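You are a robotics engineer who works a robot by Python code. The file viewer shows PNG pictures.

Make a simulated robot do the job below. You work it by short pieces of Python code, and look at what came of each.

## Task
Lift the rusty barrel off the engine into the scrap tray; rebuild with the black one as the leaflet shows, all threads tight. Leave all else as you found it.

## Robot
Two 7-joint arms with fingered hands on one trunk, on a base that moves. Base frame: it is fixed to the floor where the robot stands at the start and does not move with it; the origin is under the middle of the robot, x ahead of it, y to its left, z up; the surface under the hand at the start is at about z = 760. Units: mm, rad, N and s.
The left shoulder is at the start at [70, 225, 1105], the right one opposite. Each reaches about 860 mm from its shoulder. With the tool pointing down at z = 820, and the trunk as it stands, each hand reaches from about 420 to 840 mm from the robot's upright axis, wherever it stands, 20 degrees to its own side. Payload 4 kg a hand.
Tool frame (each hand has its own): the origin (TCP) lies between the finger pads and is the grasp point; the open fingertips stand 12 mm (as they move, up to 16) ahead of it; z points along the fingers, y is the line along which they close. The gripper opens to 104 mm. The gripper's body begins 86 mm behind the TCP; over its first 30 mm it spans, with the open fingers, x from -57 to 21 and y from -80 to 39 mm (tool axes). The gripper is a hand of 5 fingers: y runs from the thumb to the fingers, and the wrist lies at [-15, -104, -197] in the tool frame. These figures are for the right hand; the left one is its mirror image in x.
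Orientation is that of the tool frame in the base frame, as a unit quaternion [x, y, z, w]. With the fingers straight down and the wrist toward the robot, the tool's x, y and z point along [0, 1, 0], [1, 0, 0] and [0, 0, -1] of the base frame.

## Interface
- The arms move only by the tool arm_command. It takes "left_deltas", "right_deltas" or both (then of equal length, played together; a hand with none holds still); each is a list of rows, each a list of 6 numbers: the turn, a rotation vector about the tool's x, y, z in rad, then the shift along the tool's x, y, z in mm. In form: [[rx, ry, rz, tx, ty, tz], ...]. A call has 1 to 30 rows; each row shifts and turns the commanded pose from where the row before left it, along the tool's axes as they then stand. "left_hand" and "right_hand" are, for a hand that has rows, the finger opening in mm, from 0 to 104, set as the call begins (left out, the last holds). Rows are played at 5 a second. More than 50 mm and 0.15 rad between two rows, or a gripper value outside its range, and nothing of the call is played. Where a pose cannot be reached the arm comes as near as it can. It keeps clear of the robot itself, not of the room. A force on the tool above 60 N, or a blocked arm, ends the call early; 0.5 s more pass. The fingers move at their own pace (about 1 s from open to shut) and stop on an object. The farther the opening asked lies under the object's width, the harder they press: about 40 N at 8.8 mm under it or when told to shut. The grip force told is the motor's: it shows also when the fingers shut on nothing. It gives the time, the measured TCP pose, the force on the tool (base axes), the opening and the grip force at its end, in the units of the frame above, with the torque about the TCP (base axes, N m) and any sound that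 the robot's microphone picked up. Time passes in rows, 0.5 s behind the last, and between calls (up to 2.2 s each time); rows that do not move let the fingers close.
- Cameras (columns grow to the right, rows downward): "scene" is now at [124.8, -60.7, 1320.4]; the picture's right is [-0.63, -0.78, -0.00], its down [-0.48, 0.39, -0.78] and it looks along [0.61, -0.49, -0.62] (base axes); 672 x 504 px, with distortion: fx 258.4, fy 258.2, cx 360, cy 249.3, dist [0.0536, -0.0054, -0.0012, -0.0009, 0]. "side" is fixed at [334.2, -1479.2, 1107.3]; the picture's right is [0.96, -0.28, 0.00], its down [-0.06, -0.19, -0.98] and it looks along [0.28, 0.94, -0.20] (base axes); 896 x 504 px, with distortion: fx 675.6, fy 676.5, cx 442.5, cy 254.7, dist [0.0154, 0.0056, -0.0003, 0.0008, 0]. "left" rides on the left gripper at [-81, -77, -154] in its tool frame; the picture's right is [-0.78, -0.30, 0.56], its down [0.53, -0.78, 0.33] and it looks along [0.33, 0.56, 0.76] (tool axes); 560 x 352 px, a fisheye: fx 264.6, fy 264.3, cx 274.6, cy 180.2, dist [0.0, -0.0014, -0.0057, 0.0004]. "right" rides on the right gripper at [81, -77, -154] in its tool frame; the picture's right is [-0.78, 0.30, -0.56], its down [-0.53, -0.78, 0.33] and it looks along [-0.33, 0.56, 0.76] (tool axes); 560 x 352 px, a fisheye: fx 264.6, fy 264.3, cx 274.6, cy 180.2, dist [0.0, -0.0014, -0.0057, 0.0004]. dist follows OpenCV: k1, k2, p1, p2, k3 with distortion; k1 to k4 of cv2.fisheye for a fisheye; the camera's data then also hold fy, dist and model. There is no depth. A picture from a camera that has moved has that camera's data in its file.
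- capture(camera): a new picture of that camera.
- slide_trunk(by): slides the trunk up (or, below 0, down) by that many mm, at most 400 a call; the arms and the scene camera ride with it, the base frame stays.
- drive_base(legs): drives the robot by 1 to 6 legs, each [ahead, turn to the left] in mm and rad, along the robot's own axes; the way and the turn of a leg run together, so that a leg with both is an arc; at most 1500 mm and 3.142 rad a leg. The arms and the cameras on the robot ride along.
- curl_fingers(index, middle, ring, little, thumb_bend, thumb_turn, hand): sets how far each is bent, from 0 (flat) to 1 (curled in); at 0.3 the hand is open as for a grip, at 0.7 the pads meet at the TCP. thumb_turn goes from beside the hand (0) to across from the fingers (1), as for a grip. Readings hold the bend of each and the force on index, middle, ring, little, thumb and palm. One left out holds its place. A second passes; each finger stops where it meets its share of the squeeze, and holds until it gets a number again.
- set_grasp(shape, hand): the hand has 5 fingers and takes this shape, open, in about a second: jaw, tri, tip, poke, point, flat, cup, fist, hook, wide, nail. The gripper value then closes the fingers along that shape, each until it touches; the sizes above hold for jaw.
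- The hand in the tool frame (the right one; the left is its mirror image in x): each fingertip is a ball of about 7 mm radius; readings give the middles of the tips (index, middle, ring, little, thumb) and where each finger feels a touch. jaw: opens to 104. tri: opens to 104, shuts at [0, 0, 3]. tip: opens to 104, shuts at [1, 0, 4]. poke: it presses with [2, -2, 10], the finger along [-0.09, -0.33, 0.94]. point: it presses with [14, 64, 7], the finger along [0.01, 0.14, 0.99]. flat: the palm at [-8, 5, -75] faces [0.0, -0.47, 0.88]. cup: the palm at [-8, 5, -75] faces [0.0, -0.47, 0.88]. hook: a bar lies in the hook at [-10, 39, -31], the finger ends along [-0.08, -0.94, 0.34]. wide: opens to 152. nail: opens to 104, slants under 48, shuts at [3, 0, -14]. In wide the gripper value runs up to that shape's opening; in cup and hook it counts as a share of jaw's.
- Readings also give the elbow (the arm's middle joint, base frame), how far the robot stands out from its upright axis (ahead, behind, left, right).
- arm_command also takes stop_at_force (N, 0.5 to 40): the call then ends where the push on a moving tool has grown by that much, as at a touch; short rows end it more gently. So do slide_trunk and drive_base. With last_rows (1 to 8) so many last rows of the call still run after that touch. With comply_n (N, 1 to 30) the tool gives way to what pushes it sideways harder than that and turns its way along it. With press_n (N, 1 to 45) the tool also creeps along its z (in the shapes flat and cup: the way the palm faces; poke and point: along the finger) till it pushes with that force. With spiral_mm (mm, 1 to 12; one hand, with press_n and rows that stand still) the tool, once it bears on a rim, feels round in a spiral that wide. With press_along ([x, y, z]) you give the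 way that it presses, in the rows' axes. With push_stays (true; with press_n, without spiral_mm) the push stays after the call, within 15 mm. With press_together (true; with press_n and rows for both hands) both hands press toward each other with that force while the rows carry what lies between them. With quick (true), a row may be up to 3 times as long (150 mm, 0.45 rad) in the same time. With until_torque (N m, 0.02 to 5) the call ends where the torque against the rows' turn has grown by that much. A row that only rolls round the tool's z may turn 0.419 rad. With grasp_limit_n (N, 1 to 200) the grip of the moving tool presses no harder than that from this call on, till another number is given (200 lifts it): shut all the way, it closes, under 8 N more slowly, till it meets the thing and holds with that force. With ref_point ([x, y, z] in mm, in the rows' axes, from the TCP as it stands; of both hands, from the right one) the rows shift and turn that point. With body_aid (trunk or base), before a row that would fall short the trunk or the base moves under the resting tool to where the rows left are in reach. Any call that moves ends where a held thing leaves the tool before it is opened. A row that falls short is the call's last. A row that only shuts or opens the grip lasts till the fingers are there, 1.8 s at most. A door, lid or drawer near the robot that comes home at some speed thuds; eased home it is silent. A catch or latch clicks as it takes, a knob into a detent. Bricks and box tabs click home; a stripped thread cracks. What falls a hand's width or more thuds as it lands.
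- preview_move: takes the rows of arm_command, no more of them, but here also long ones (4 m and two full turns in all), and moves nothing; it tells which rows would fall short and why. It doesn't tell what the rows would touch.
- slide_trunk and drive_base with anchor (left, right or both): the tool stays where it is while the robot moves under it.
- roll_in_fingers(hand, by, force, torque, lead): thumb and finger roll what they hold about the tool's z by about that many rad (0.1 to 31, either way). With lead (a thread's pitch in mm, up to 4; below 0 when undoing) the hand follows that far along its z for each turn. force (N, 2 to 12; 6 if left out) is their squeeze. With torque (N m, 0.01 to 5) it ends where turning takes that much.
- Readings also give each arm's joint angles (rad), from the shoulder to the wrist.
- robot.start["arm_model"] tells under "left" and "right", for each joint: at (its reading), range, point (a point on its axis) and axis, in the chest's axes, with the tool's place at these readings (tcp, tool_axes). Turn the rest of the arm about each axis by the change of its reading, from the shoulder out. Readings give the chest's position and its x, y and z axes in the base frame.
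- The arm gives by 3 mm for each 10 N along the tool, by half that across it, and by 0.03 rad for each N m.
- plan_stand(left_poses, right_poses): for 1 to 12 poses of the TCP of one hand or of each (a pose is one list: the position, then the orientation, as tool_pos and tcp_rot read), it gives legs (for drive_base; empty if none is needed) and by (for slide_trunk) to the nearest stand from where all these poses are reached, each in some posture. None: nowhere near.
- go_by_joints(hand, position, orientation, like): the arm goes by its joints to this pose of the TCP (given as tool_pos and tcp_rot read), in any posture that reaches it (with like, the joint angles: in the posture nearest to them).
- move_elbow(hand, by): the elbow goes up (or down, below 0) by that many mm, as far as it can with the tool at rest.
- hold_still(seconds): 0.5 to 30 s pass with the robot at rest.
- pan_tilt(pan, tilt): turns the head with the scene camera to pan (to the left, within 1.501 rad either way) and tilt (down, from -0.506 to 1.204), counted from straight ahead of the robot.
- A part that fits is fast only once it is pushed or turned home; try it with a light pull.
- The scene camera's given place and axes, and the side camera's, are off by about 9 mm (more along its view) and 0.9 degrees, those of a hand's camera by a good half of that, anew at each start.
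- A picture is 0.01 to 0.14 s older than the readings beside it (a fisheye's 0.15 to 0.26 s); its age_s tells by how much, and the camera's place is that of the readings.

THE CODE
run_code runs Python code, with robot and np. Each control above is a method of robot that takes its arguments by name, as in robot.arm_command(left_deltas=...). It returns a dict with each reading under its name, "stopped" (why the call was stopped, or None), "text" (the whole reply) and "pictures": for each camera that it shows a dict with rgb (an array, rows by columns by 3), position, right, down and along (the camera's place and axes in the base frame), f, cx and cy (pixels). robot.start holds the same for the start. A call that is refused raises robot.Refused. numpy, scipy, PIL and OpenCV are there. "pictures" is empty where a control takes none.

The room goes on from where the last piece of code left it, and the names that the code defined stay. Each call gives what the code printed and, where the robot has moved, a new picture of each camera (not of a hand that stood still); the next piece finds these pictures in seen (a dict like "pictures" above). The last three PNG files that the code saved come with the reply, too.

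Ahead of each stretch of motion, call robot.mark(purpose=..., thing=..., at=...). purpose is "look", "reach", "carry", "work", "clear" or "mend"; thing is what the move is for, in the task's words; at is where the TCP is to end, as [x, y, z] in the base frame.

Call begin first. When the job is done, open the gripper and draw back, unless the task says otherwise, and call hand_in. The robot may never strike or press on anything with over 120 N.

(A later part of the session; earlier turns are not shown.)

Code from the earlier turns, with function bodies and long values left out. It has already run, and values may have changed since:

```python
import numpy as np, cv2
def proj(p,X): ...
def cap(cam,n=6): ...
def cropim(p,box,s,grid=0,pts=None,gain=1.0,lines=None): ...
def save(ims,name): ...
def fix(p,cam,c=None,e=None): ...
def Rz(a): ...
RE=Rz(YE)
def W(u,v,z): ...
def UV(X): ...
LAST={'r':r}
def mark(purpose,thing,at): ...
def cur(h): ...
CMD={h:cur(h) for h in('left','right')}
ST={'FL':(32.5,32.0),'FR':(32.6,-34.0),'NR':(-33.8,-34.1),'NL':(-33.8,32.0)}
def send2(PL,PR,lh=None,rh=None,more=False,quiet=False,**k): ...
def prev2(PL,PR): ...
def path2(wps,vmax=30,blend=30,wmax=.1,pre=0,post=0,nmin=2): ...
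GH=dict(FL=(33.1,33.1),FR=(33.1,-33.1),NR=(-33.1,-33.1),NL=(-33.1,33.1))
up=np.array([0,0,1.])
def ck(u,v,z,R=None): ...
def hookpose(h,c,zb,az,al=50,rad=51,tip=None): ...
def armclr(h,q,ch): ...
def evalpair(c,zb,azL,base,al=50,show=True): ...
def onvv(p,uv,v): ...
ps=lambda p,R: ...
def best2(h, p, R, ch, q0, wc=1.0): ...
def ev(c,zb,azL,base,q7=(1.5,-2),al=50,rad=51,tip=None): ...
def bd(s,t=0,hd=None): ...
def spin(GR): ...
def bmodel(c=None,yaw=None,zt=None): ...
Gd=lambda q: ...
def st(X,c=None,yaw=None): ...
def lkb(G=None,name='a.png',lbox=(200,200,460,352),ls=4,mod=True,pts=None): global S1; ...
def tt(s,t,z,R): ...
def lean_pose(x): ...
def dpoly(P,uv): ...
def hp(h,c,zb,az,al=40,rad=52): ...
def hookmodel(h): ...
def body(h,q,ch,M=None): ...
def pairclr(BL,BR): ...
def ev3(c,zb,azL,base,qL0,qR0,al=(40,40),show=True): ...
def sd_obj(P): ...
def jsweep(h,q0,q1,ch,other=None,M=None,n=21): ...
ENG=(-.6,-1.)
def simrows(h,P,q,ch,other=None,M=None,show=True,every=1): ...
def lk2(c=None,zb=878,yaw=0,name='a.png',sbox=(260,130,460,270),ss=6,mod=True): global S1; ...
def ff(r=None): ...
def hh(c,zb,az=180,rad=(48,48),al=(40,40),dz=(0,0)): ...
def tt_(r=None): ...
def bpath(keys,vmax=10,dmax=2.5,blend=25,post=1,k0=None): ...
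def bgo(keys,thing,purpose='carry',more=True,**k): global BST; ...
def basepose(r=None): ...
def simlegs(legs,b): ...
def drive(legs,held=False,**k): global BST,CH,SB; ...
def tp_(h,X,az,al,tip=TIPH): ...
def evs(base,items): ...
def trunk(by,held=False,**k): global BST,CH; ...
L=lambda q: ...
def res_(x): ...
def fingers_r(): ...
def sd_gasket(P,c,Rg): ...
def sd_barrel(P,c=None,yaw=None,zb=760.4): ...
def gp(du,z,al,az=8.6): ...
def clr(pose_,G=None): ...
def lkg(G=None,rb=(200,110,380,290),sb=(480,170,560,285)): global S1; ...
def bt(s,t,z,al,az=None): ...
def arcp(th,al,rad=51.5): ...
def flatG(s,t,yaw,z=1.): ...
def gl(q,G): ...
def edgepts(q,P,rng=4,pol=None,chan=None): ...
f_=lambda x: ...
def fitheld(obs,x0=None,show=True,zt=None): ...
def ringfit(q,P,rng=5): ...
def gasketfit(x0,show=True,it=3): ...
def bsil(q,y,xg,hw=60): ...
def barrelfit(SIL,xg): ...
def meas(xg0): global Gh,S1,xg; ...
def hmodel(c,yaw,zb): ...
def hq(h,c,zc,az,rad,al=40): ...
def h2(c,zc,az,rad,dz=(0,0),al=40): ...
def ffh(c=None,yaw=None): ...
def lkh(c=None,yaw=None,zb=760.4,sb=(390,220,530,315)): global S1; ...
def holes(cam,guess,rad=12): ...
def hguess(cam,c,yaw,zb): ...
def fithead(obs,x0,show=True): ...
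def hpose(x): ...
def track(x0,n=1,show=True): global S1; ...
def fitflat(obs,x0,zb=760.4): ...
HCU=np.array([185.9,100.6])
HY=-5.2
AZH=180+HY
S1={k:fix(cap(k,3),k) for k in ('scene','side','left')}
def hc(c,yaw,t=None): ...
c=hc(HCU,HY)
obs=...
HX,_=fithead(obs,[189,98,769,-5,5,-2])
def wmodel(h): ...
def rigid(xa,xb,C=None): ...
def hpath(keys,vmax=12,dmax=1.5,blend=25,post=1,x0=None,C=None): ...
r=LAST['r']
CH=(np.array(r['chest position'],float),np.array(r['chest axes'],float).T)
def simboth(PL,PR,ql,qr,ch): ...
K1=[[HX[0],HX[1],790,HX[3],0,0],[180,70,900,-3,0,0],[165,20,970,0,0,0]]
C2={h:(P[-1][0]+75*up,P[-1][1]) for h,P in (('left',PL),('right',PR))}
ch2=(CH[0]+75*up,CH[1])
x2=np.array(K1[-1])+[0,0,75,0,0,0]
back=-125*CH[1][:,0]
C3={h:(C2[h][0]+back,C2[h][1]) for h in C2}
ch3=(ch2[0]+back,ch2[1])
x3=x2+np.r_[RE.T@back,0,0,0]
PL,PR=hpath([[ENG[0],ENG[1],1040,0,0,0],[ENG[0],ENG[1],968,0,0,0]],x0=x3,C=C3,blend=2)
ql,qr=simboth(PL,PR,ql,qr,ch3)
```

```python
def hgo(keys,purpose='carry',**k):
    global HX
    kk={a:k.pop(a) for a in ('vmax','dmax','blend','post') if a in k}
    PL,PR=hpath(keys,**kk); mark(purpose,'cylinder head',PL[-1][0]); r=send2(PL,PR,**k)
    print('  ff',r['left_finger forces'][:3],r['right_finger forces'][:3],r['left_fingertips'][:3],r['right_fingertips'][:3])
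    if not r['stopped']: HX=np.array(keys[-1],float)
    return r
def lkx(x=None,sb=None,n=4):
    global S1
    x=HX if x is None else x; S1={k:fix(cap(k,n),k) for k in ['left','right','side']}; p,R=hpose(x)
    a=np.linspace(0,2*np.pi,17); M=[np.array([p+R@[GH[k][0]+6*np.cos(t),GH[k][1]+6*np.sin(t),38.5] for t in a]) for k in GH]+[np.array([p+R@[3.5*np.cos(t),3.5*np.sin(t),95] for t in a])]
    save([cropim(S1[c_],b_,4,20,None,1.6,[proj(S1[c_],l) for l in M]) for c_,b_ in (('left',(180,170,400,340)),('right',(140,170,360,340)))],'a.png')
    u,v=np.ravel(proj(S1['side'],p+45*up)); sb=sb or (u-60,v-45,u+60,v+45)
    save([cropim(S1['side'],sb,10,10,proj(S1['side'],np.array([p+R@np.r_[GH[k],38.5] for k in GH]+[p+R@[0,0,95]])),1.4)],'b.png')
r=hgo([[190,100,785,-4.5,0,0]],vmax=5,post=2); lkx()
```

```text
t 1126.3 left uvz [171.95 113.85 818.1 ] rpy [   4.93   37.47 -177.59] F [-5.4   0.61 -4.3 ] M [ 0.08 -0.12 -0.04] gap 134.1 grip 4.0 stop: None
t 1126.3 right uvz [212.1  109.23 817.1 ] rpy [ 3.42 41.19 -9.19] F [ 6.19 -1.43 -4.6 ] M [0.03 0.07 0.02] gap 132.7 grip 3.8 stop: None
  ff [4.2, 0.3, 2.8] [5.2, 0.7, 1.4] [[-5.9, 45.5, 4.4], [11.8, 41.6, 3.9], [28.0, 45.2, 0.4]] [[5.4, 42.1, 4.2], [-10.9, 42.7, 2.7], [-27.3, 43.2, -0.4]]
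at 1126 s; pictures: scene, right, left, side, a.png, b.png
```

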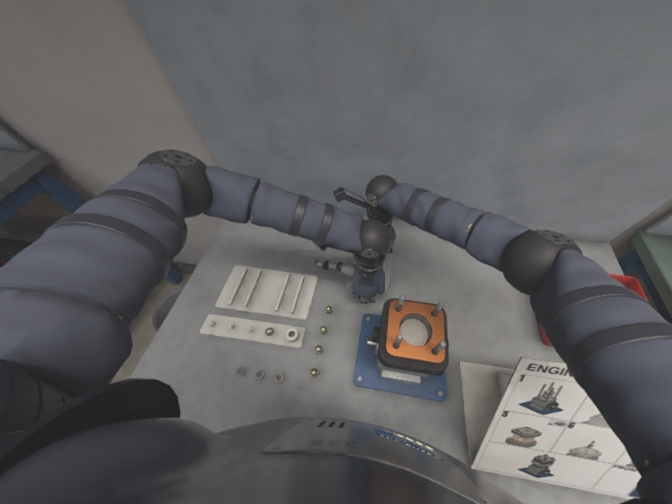

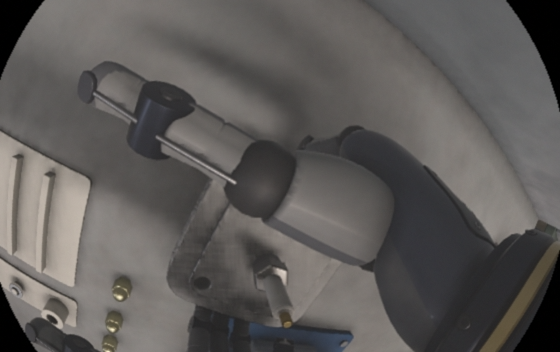

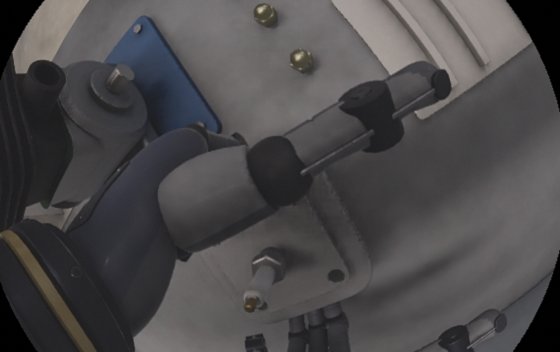

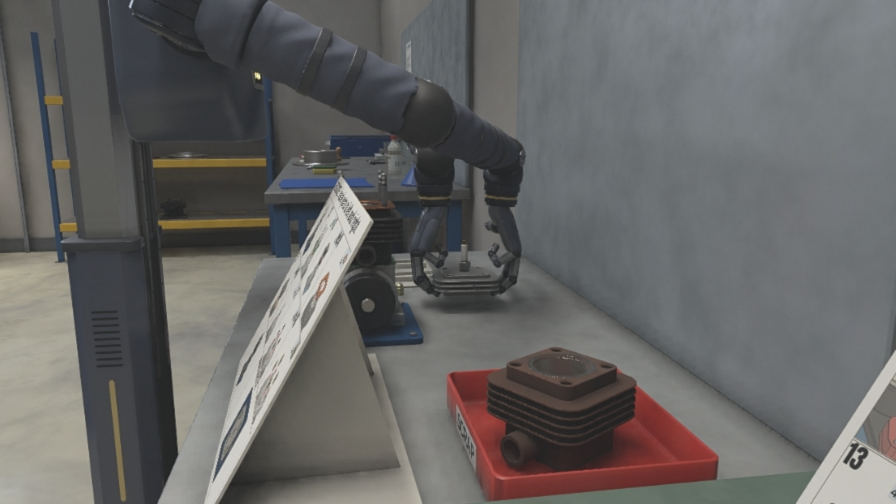

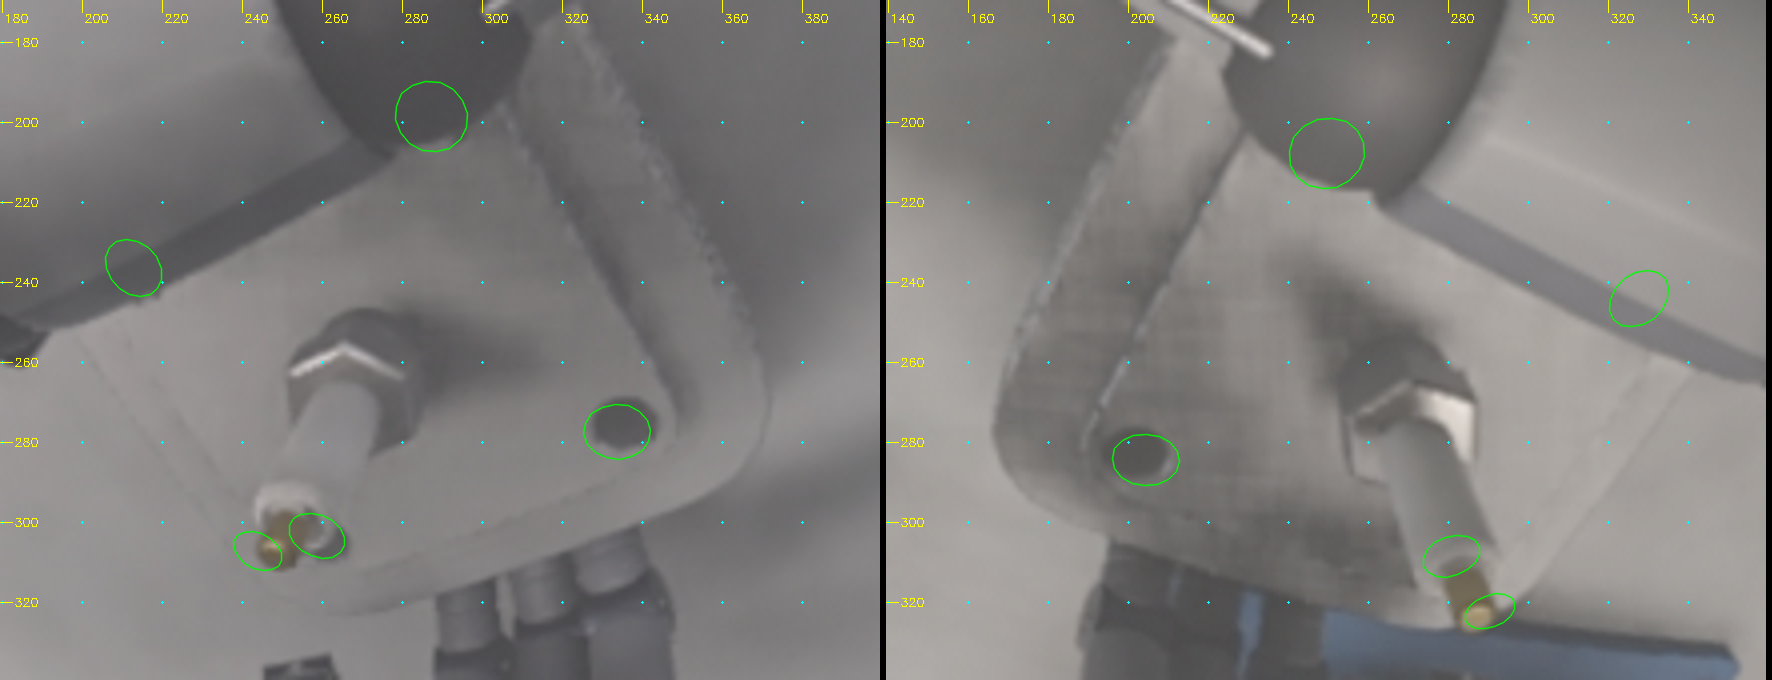

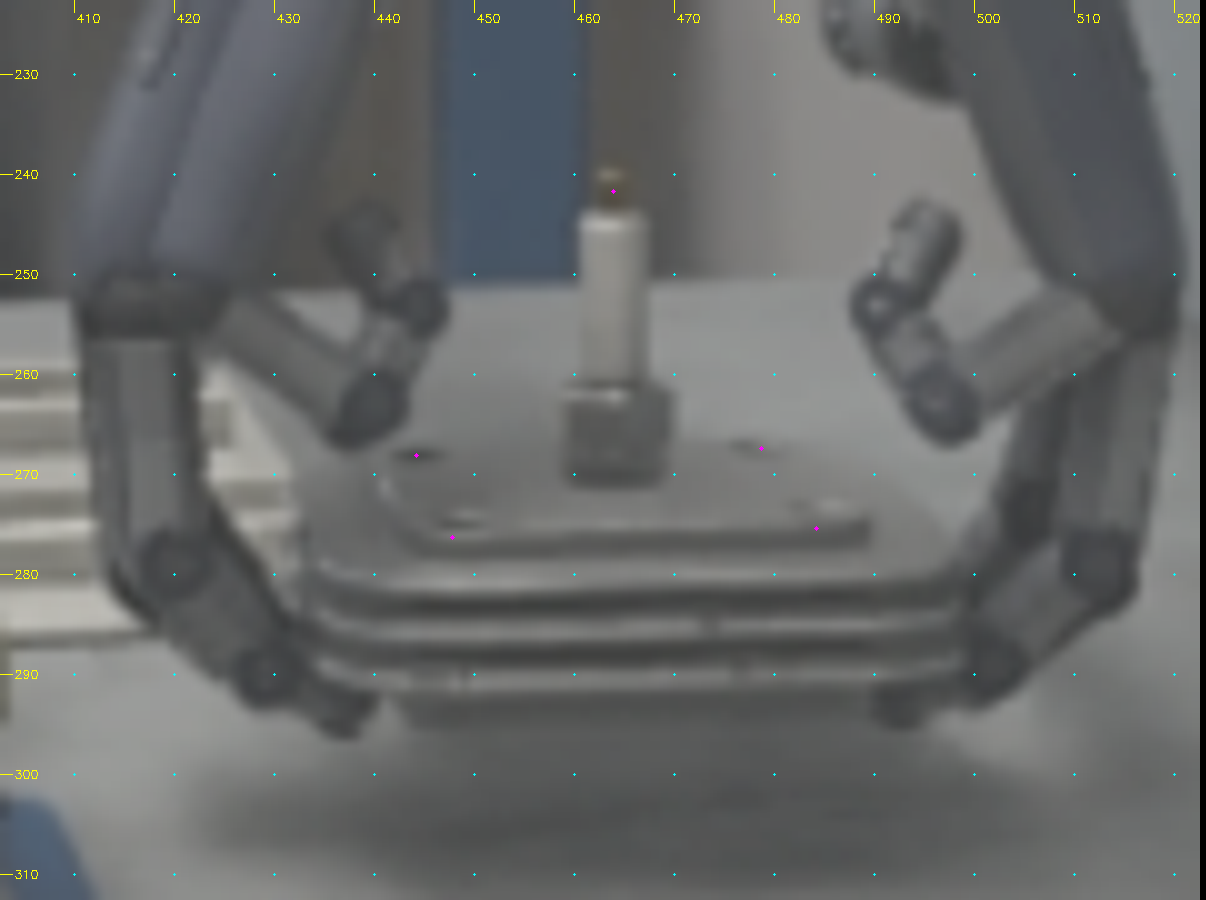

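```python
obs=[('left','FL',(335.3,275.5)),('left','P',(248.5,305)),('right','NL',(202.5,283.3)),('right','P',(287,322)),
('side','NL',(444.3,268)),('side','FL',(478,267.2)),('side','NR',(448.8,274.6)),('side','FR',(485,273.3)),('side','P',(463.5,241.7))]
HX,_=fithead(obs,HX)
lev=[HX[4]*.25,HX[5]*.1]
r=hgo([[190,97,815,-4.5,*lev],[190,70,900,-2.5,*lev],[172,22,972,0,*lev]],vmax=12,post=2,more=True); lkx()
```

```text
u,v,zb,yaw,tilt_u,tilt_v [190.38 100.08 785.25  -3.68  -1.81  -0.19] res [ 0.6  0.4 -0.4  1.   0.7  0.4 -1.1 -0.2 -0.4  0.5  0.3  0.2 -0.7  0.9 -0.7  1.1  0.  -0.4]
t 1131.3 left uvz [ 155.32   33.95 1005.1 ] rpy [   3.39   37.58 -175.12] F [-5.01 -0.15 -3.6 ] M [ 0.04 -0.08 -0.07] gap 134.1 grip 3.8 stop: None
    ff [3.2, 1.0, 3.0, 0.0, 0.1, 0.1] tips [-6.2, 47.2, 3.1] [-109.0, -24.4, -78.3] q [1.607, 0.185, -1.677, 1.796, 1.573, -1.487, -1.422] elbow [ 119.48  322.15 1260.3 ] chest z 1247.2 ['f: [2.094, -3.665]', 'f: [1.222, -2.269]']
t 1131.3 right uvz [ 193.09   30.87 1004.  ] rpy [ 5.03 41.14 -4.66] F [ 4.95 -0.16 -4.5 ] M [0.03 0.07 0.05] gap 132.7 grip 3.2 stop: None
    ff [5.0, 1.0, 1.3, 0.1, 0.1, 0.0] tips [5.4, 42.1, 4.2] [108.6, -25.6, -78.5] q [1.381, 0.318, -1.379, 1.48, 1.449, -1.719, 1.216] elbow [  85.01 -254.11 1190.2 ] chest z 1247.2 ['f: [2.094, -3.665]', 'f: [1.222, -2.269]']
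  ff [3.2, 1.0, 3.0] [5.0, 1.0, 1.3] [[-6.2, 47.2, 3.1], [11.5, 43.2, 4.0], [28.0, 45.2, 0.4]] [[5.4, 42.1, 4.2], [-10.9, 42.7, 2.7], [-26.6, 43.5, 1.5]]
at 1131 s; pictures: scene, right, left, side, a.png, b.png
```

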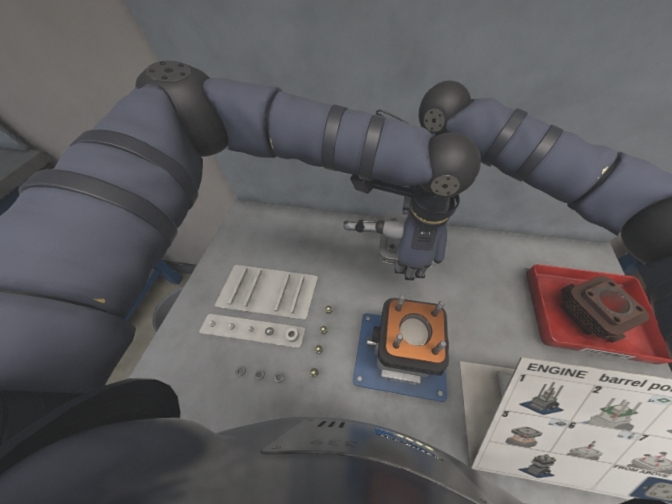

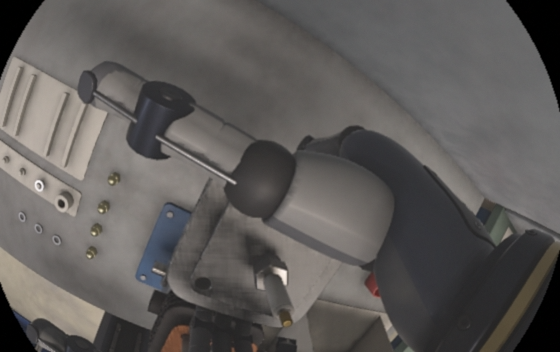

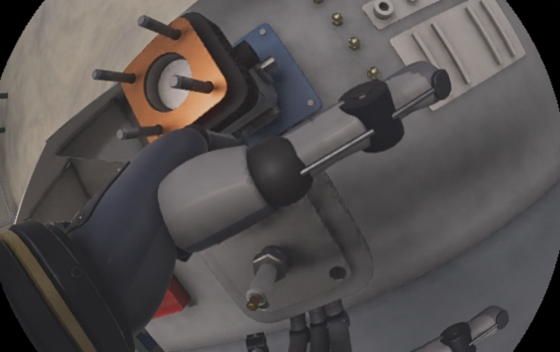

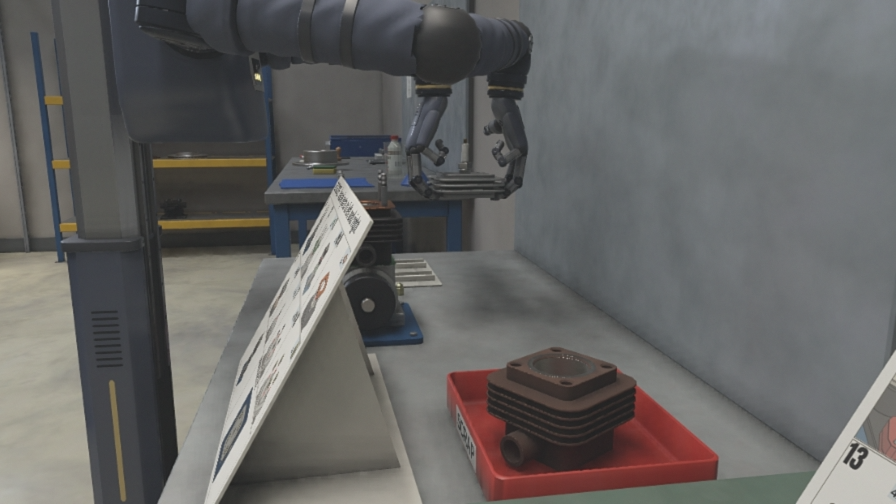

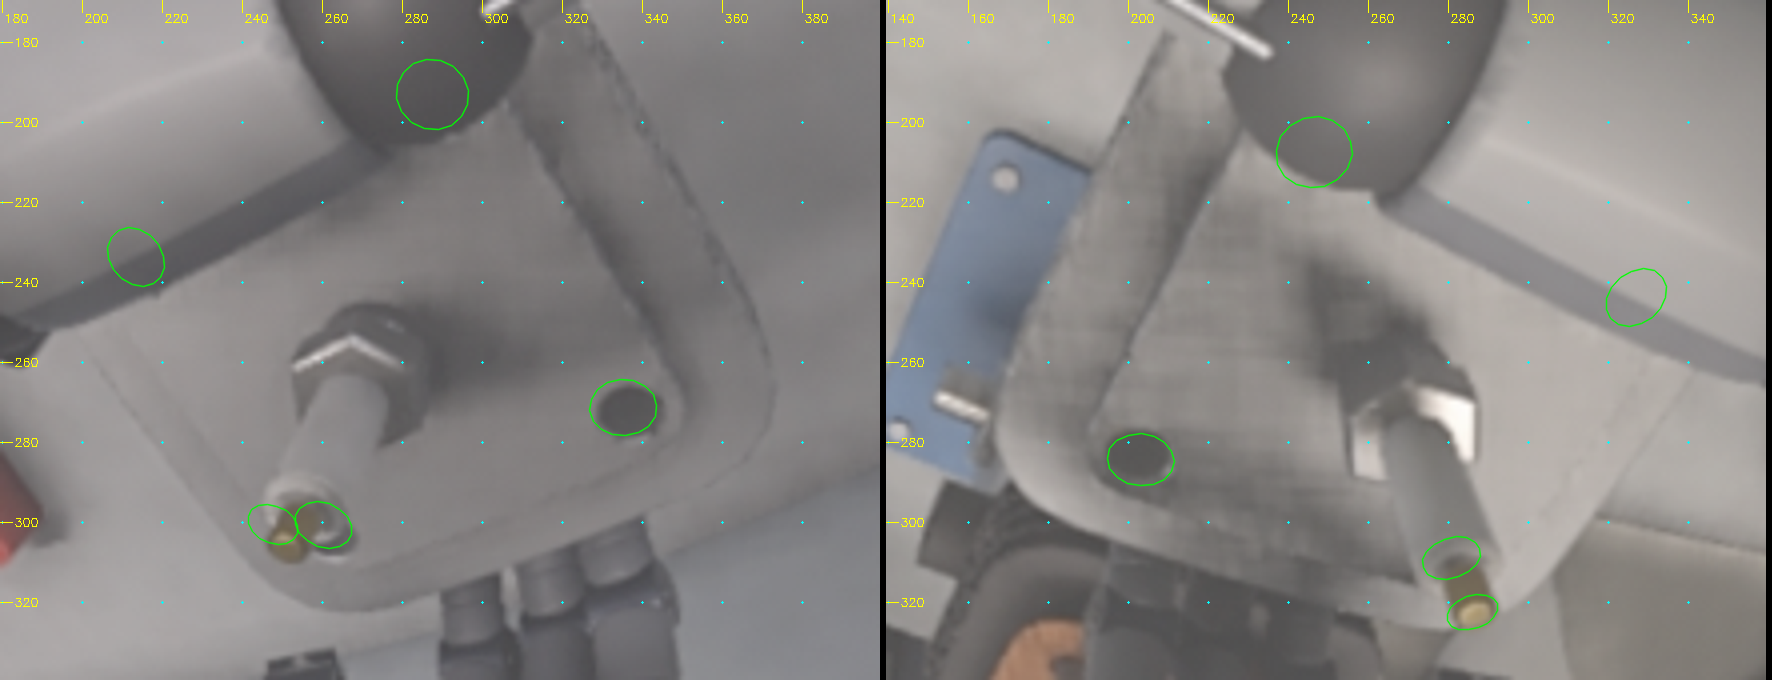

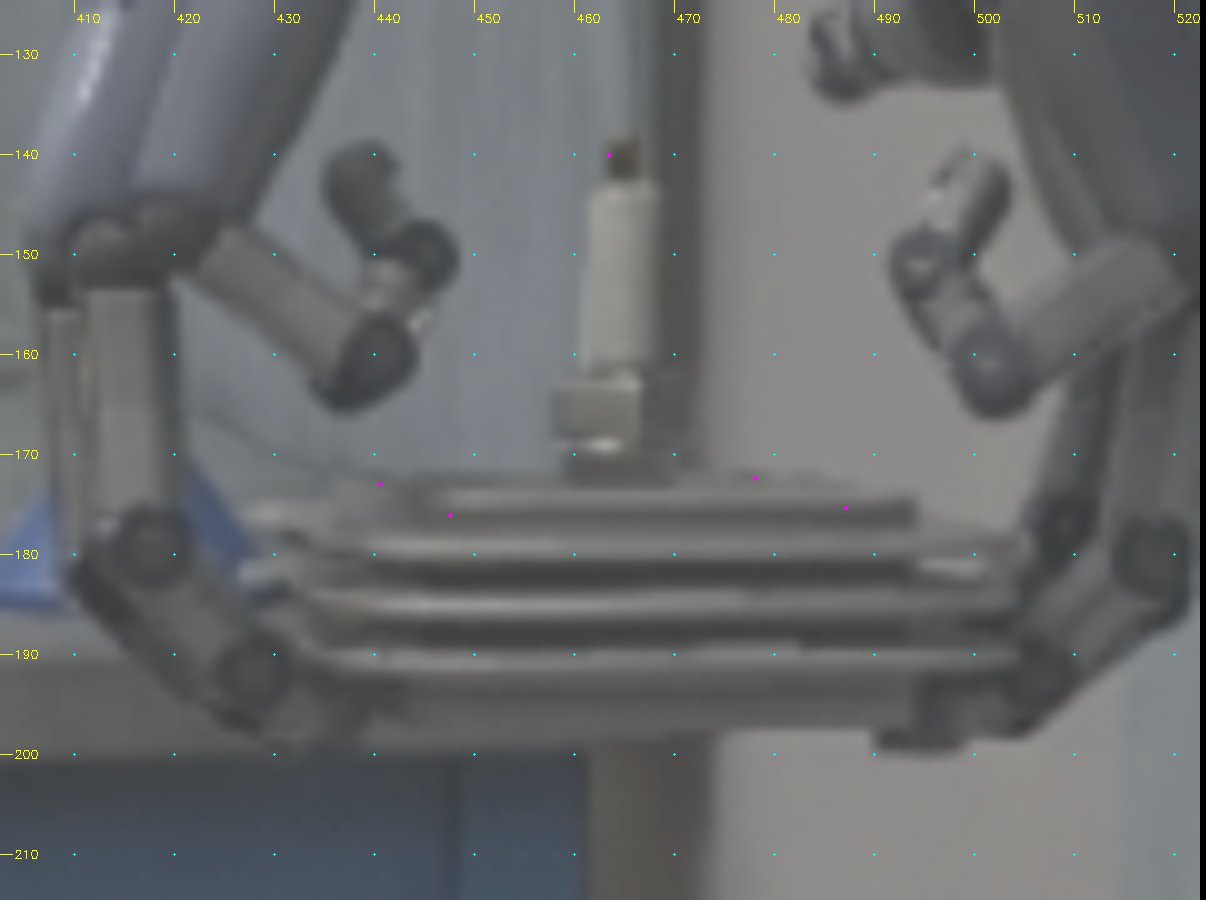

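```python
SL0=S1['left']
mark('carry','cylinder head',CMD['left'][0]+75*up)
r=trunk(75,stop_at_force=20); HX=HX+[0,0,75,0,0,0]; lkx()
P=np.array([W(*ST[k],1019.5) for k in ST])
save([cropim(q,b,6,10,proj(q,P),1.4) for q,b in ((SL0,(80,0,230,150)),(S1['left'],(90,20,240,170)))],'c.png')
```

```text
t 1136.7 left uvz [ 156.13   33.93 1079.8 ] rpy [   3.39   37.58 -175.12] F [-3.78  0.49 -5.3 ] M [ 0.05 -0.07 -0.05] gap 134.9 grip 3.3 stop: None
    ff [2.7, 1.6, 2.9, 0.1, 0.0, 0.0] tips [-5.6, 47.7, 3.0] [-109.0, -24.4, -78.3] q [1.606, 0.182, -1.686, 1.794, 1.569, -1.478, -1.421] elbow [ 119.29  319.31 1337.7 ] chest z 1326.0 []
t 1136.7 right uvz [ 194.04   31.38 1079.7 ] rpy [ 4.94 41.37 -4.69] F [ 4.69 -0.59 -4.2 ] M [0.04 0.09 0.05] gap 132.8 grip 3.7 stop: None
    ff [5.1, 1.1, 1.1, 0.1, 0.0, 0.0] tips [5.4, 42.1, 4.2] [108.6, -25.6, -78.5] q [1.37, 0.318, -1.375, 1.48, 1.44, -1.717, 1.215] elbow [  84.1  -254.11 1266.8 ] chest z 1326.0 []
at 1137 s; pictures: scene, right, left, side, a.png, b.png, c.png
```

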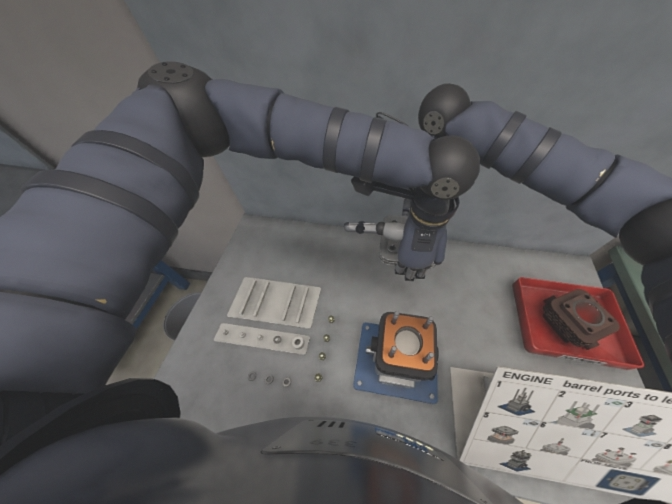

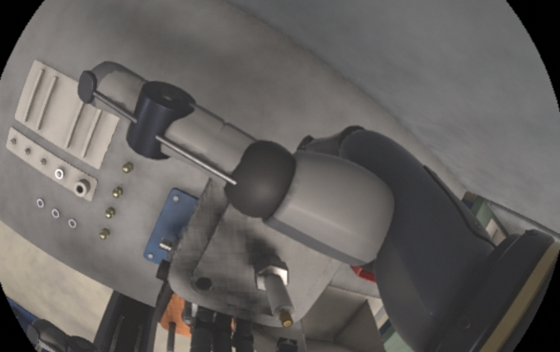

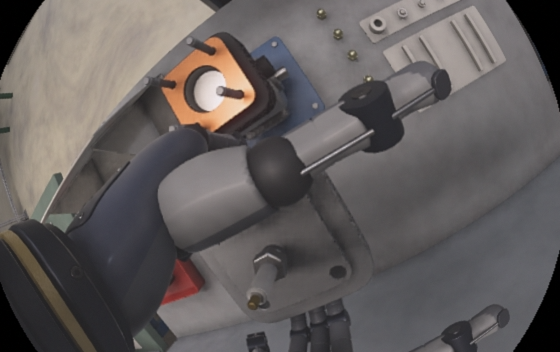

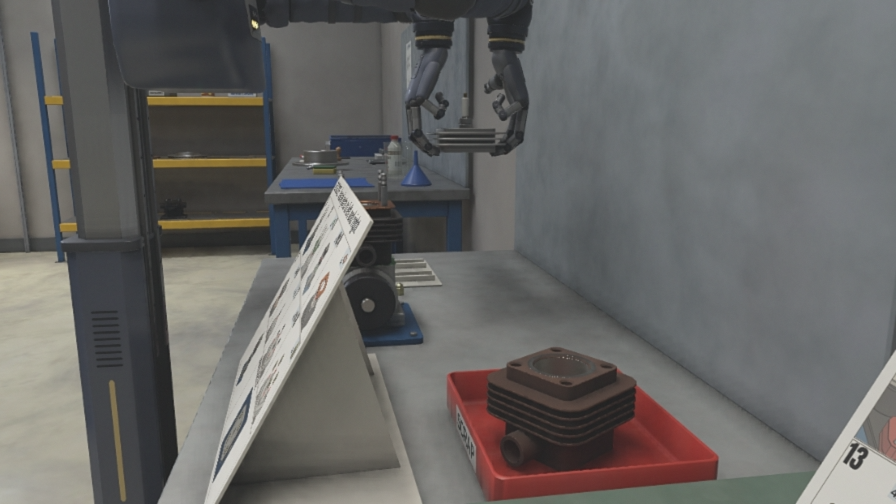

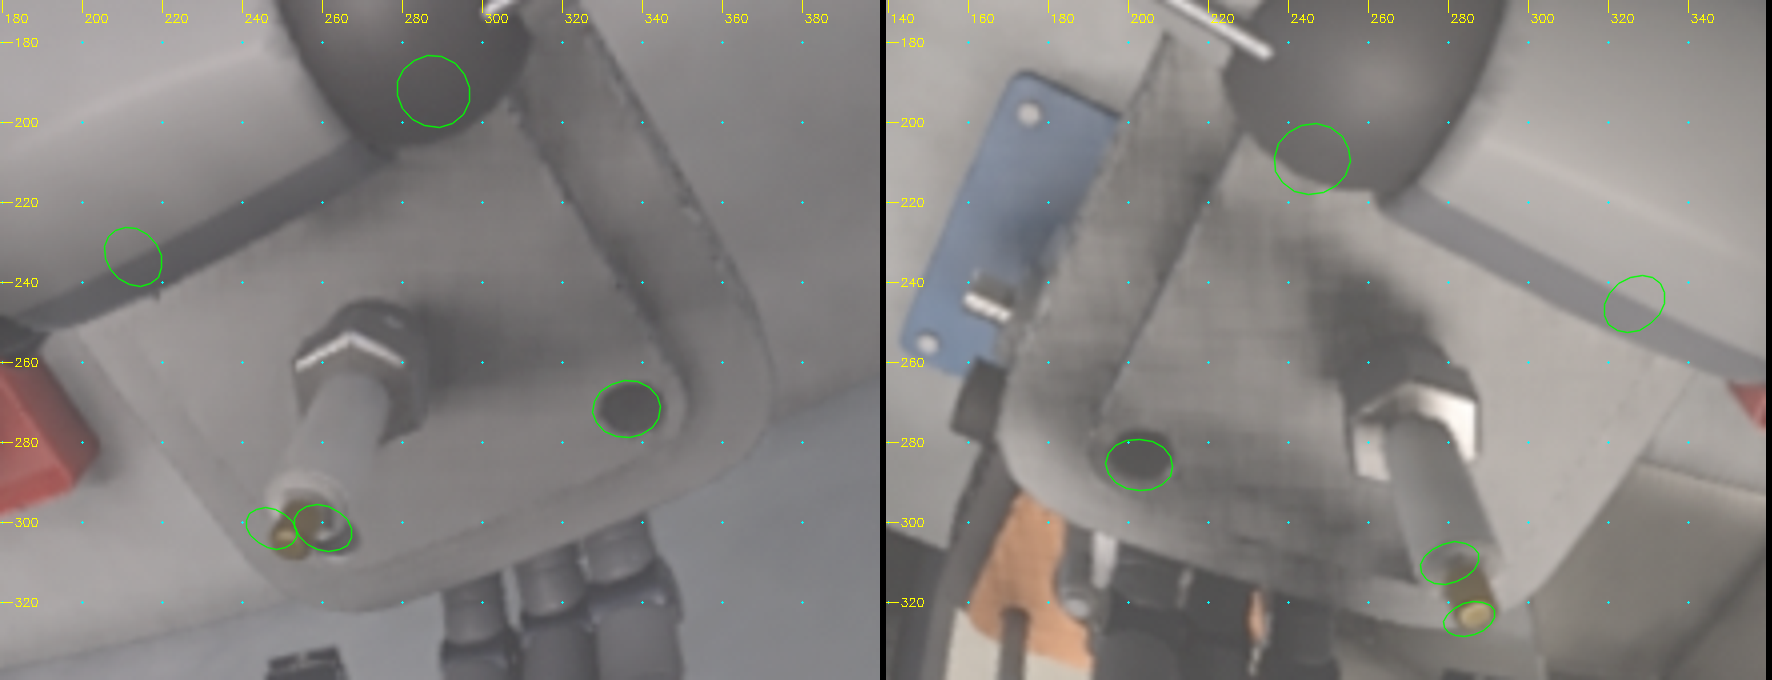

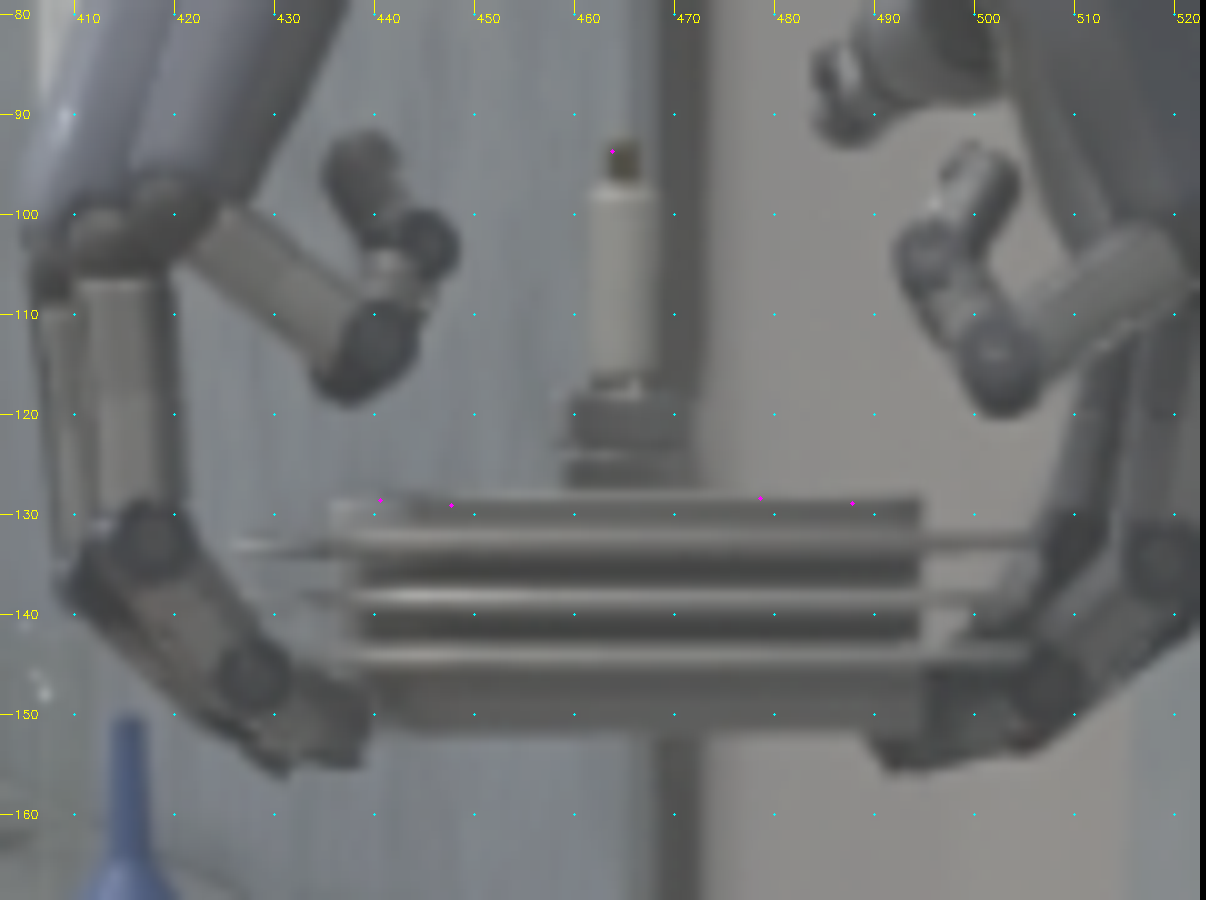

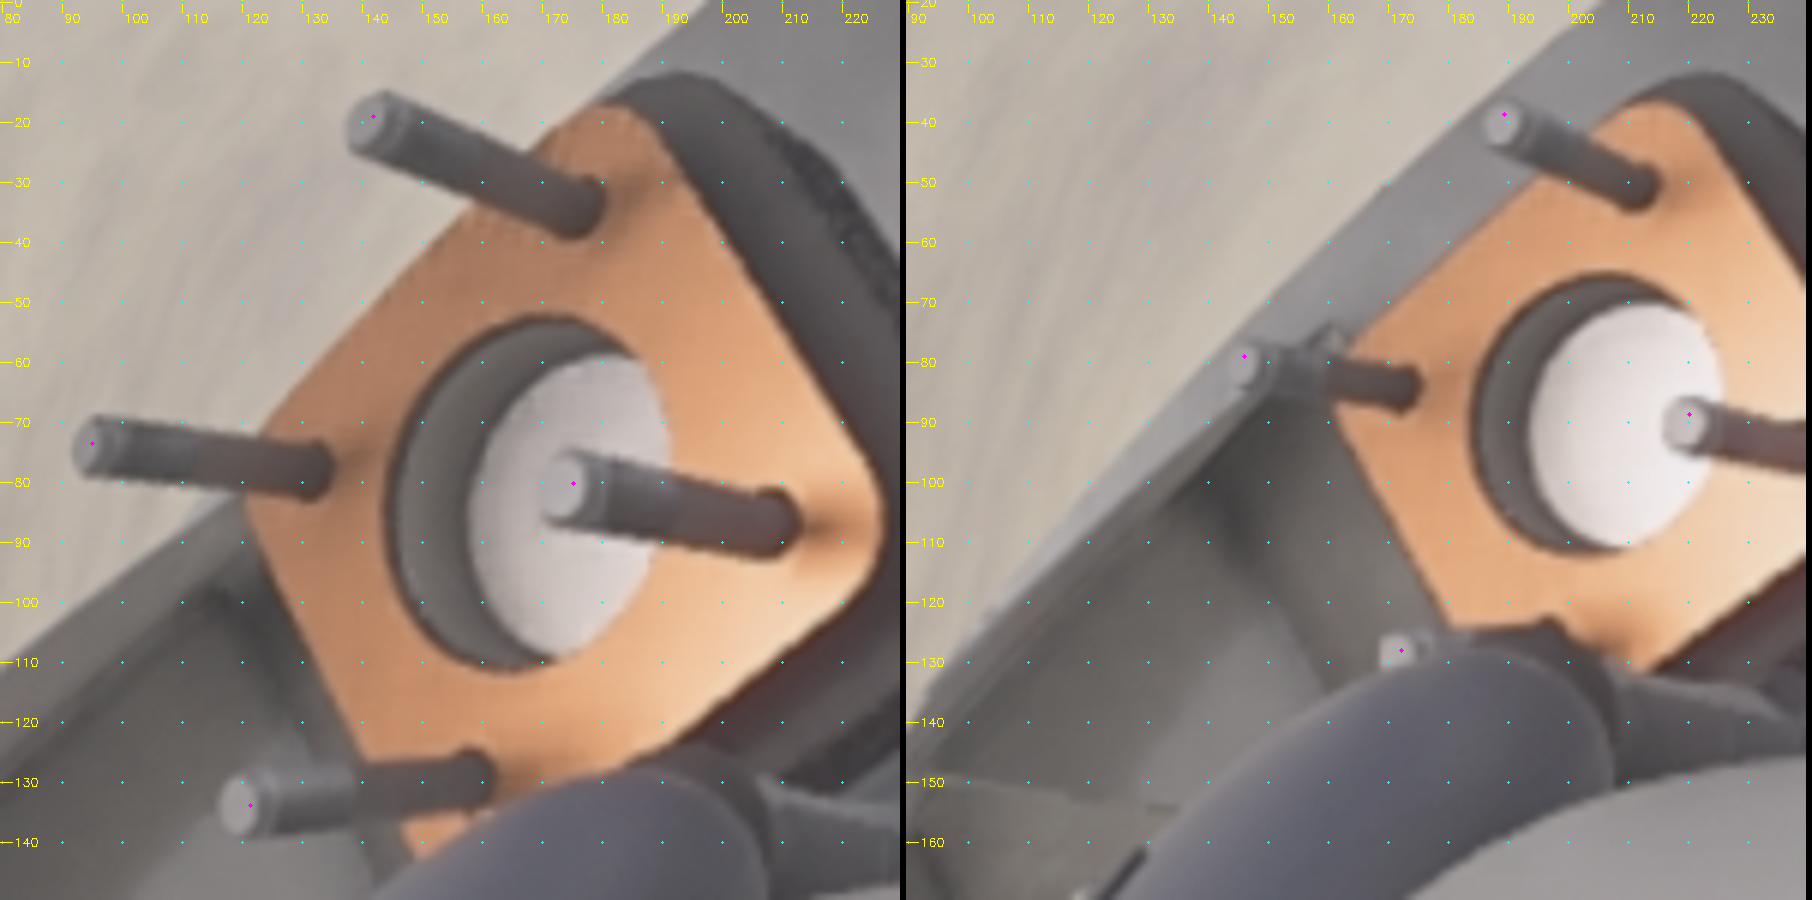

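```python
def hdrive(legs,**k):
    global HX
    p0,h0=basepose(); r=drive(legs,**k); p1,h1=basepose(r); Rd=Rz(np.degrees(h1-h0))
    HX=np.r_[UV(p1+Rd@(W(*HX[:3])-p0)),HX[3]+np.degrees(h1-h0),HX[4:]]; print('HX',np.round(HX,1)); return r
mark('carry','cylinder head',CMD['left'][0]-125*CH[1][:,0])
r=hdrive([[-125,0]],stop_at_force=25); lkx()
```

```text
base [-419.4   75.7   -2.2] stop None
t 1140.5 left uvz [  27.65   38.46 1080.7 ] rpy [   3.39   37.58 -175.12] F [-5.66  0.28 -3.2 ] M [ 0.07 -0.05 -0.05] gap 134.3 grip 3.1 stop: None
    ff [2.5, 1.9, 2.7, 0.0, 0.0, 0.0] tips [-6.4, 47.7, 2.1] [-109.0, -24.4, -78.3] q [1.606, 0.182, -1.686, 1.794, 1.571, -1.48, -1.422] elbow [  -7.88  324.79 1334.4 ] chest z 1325.9 []
t 1140.5 right uvz [  64.81   35.42 1079.1 ] rpy [ 5.   41.33 -4.76] F [ 4.51  0.2  -4.1 ] M [0.06 0.05 0.03] gap 132.9 grip 3.2 stop: None
    ff [4.8, 1.5, 0.9, 0.0, 0.0, 0.0] tips [6.4, 42.3, 2.7] [108.6, -25.6, -78.5] q [1.372, 0.318, -1.375, 1.482, 1.44, -1.719, 1.215] elbow [ -49.34 -248.32 1263.7 ] chest z 1325.9 []
HX [  37.2   25.7 1047.     0.2   -0.5   -0. ]
at 1140 s; pictures: scene, right, left, side, a.png, b.png
```

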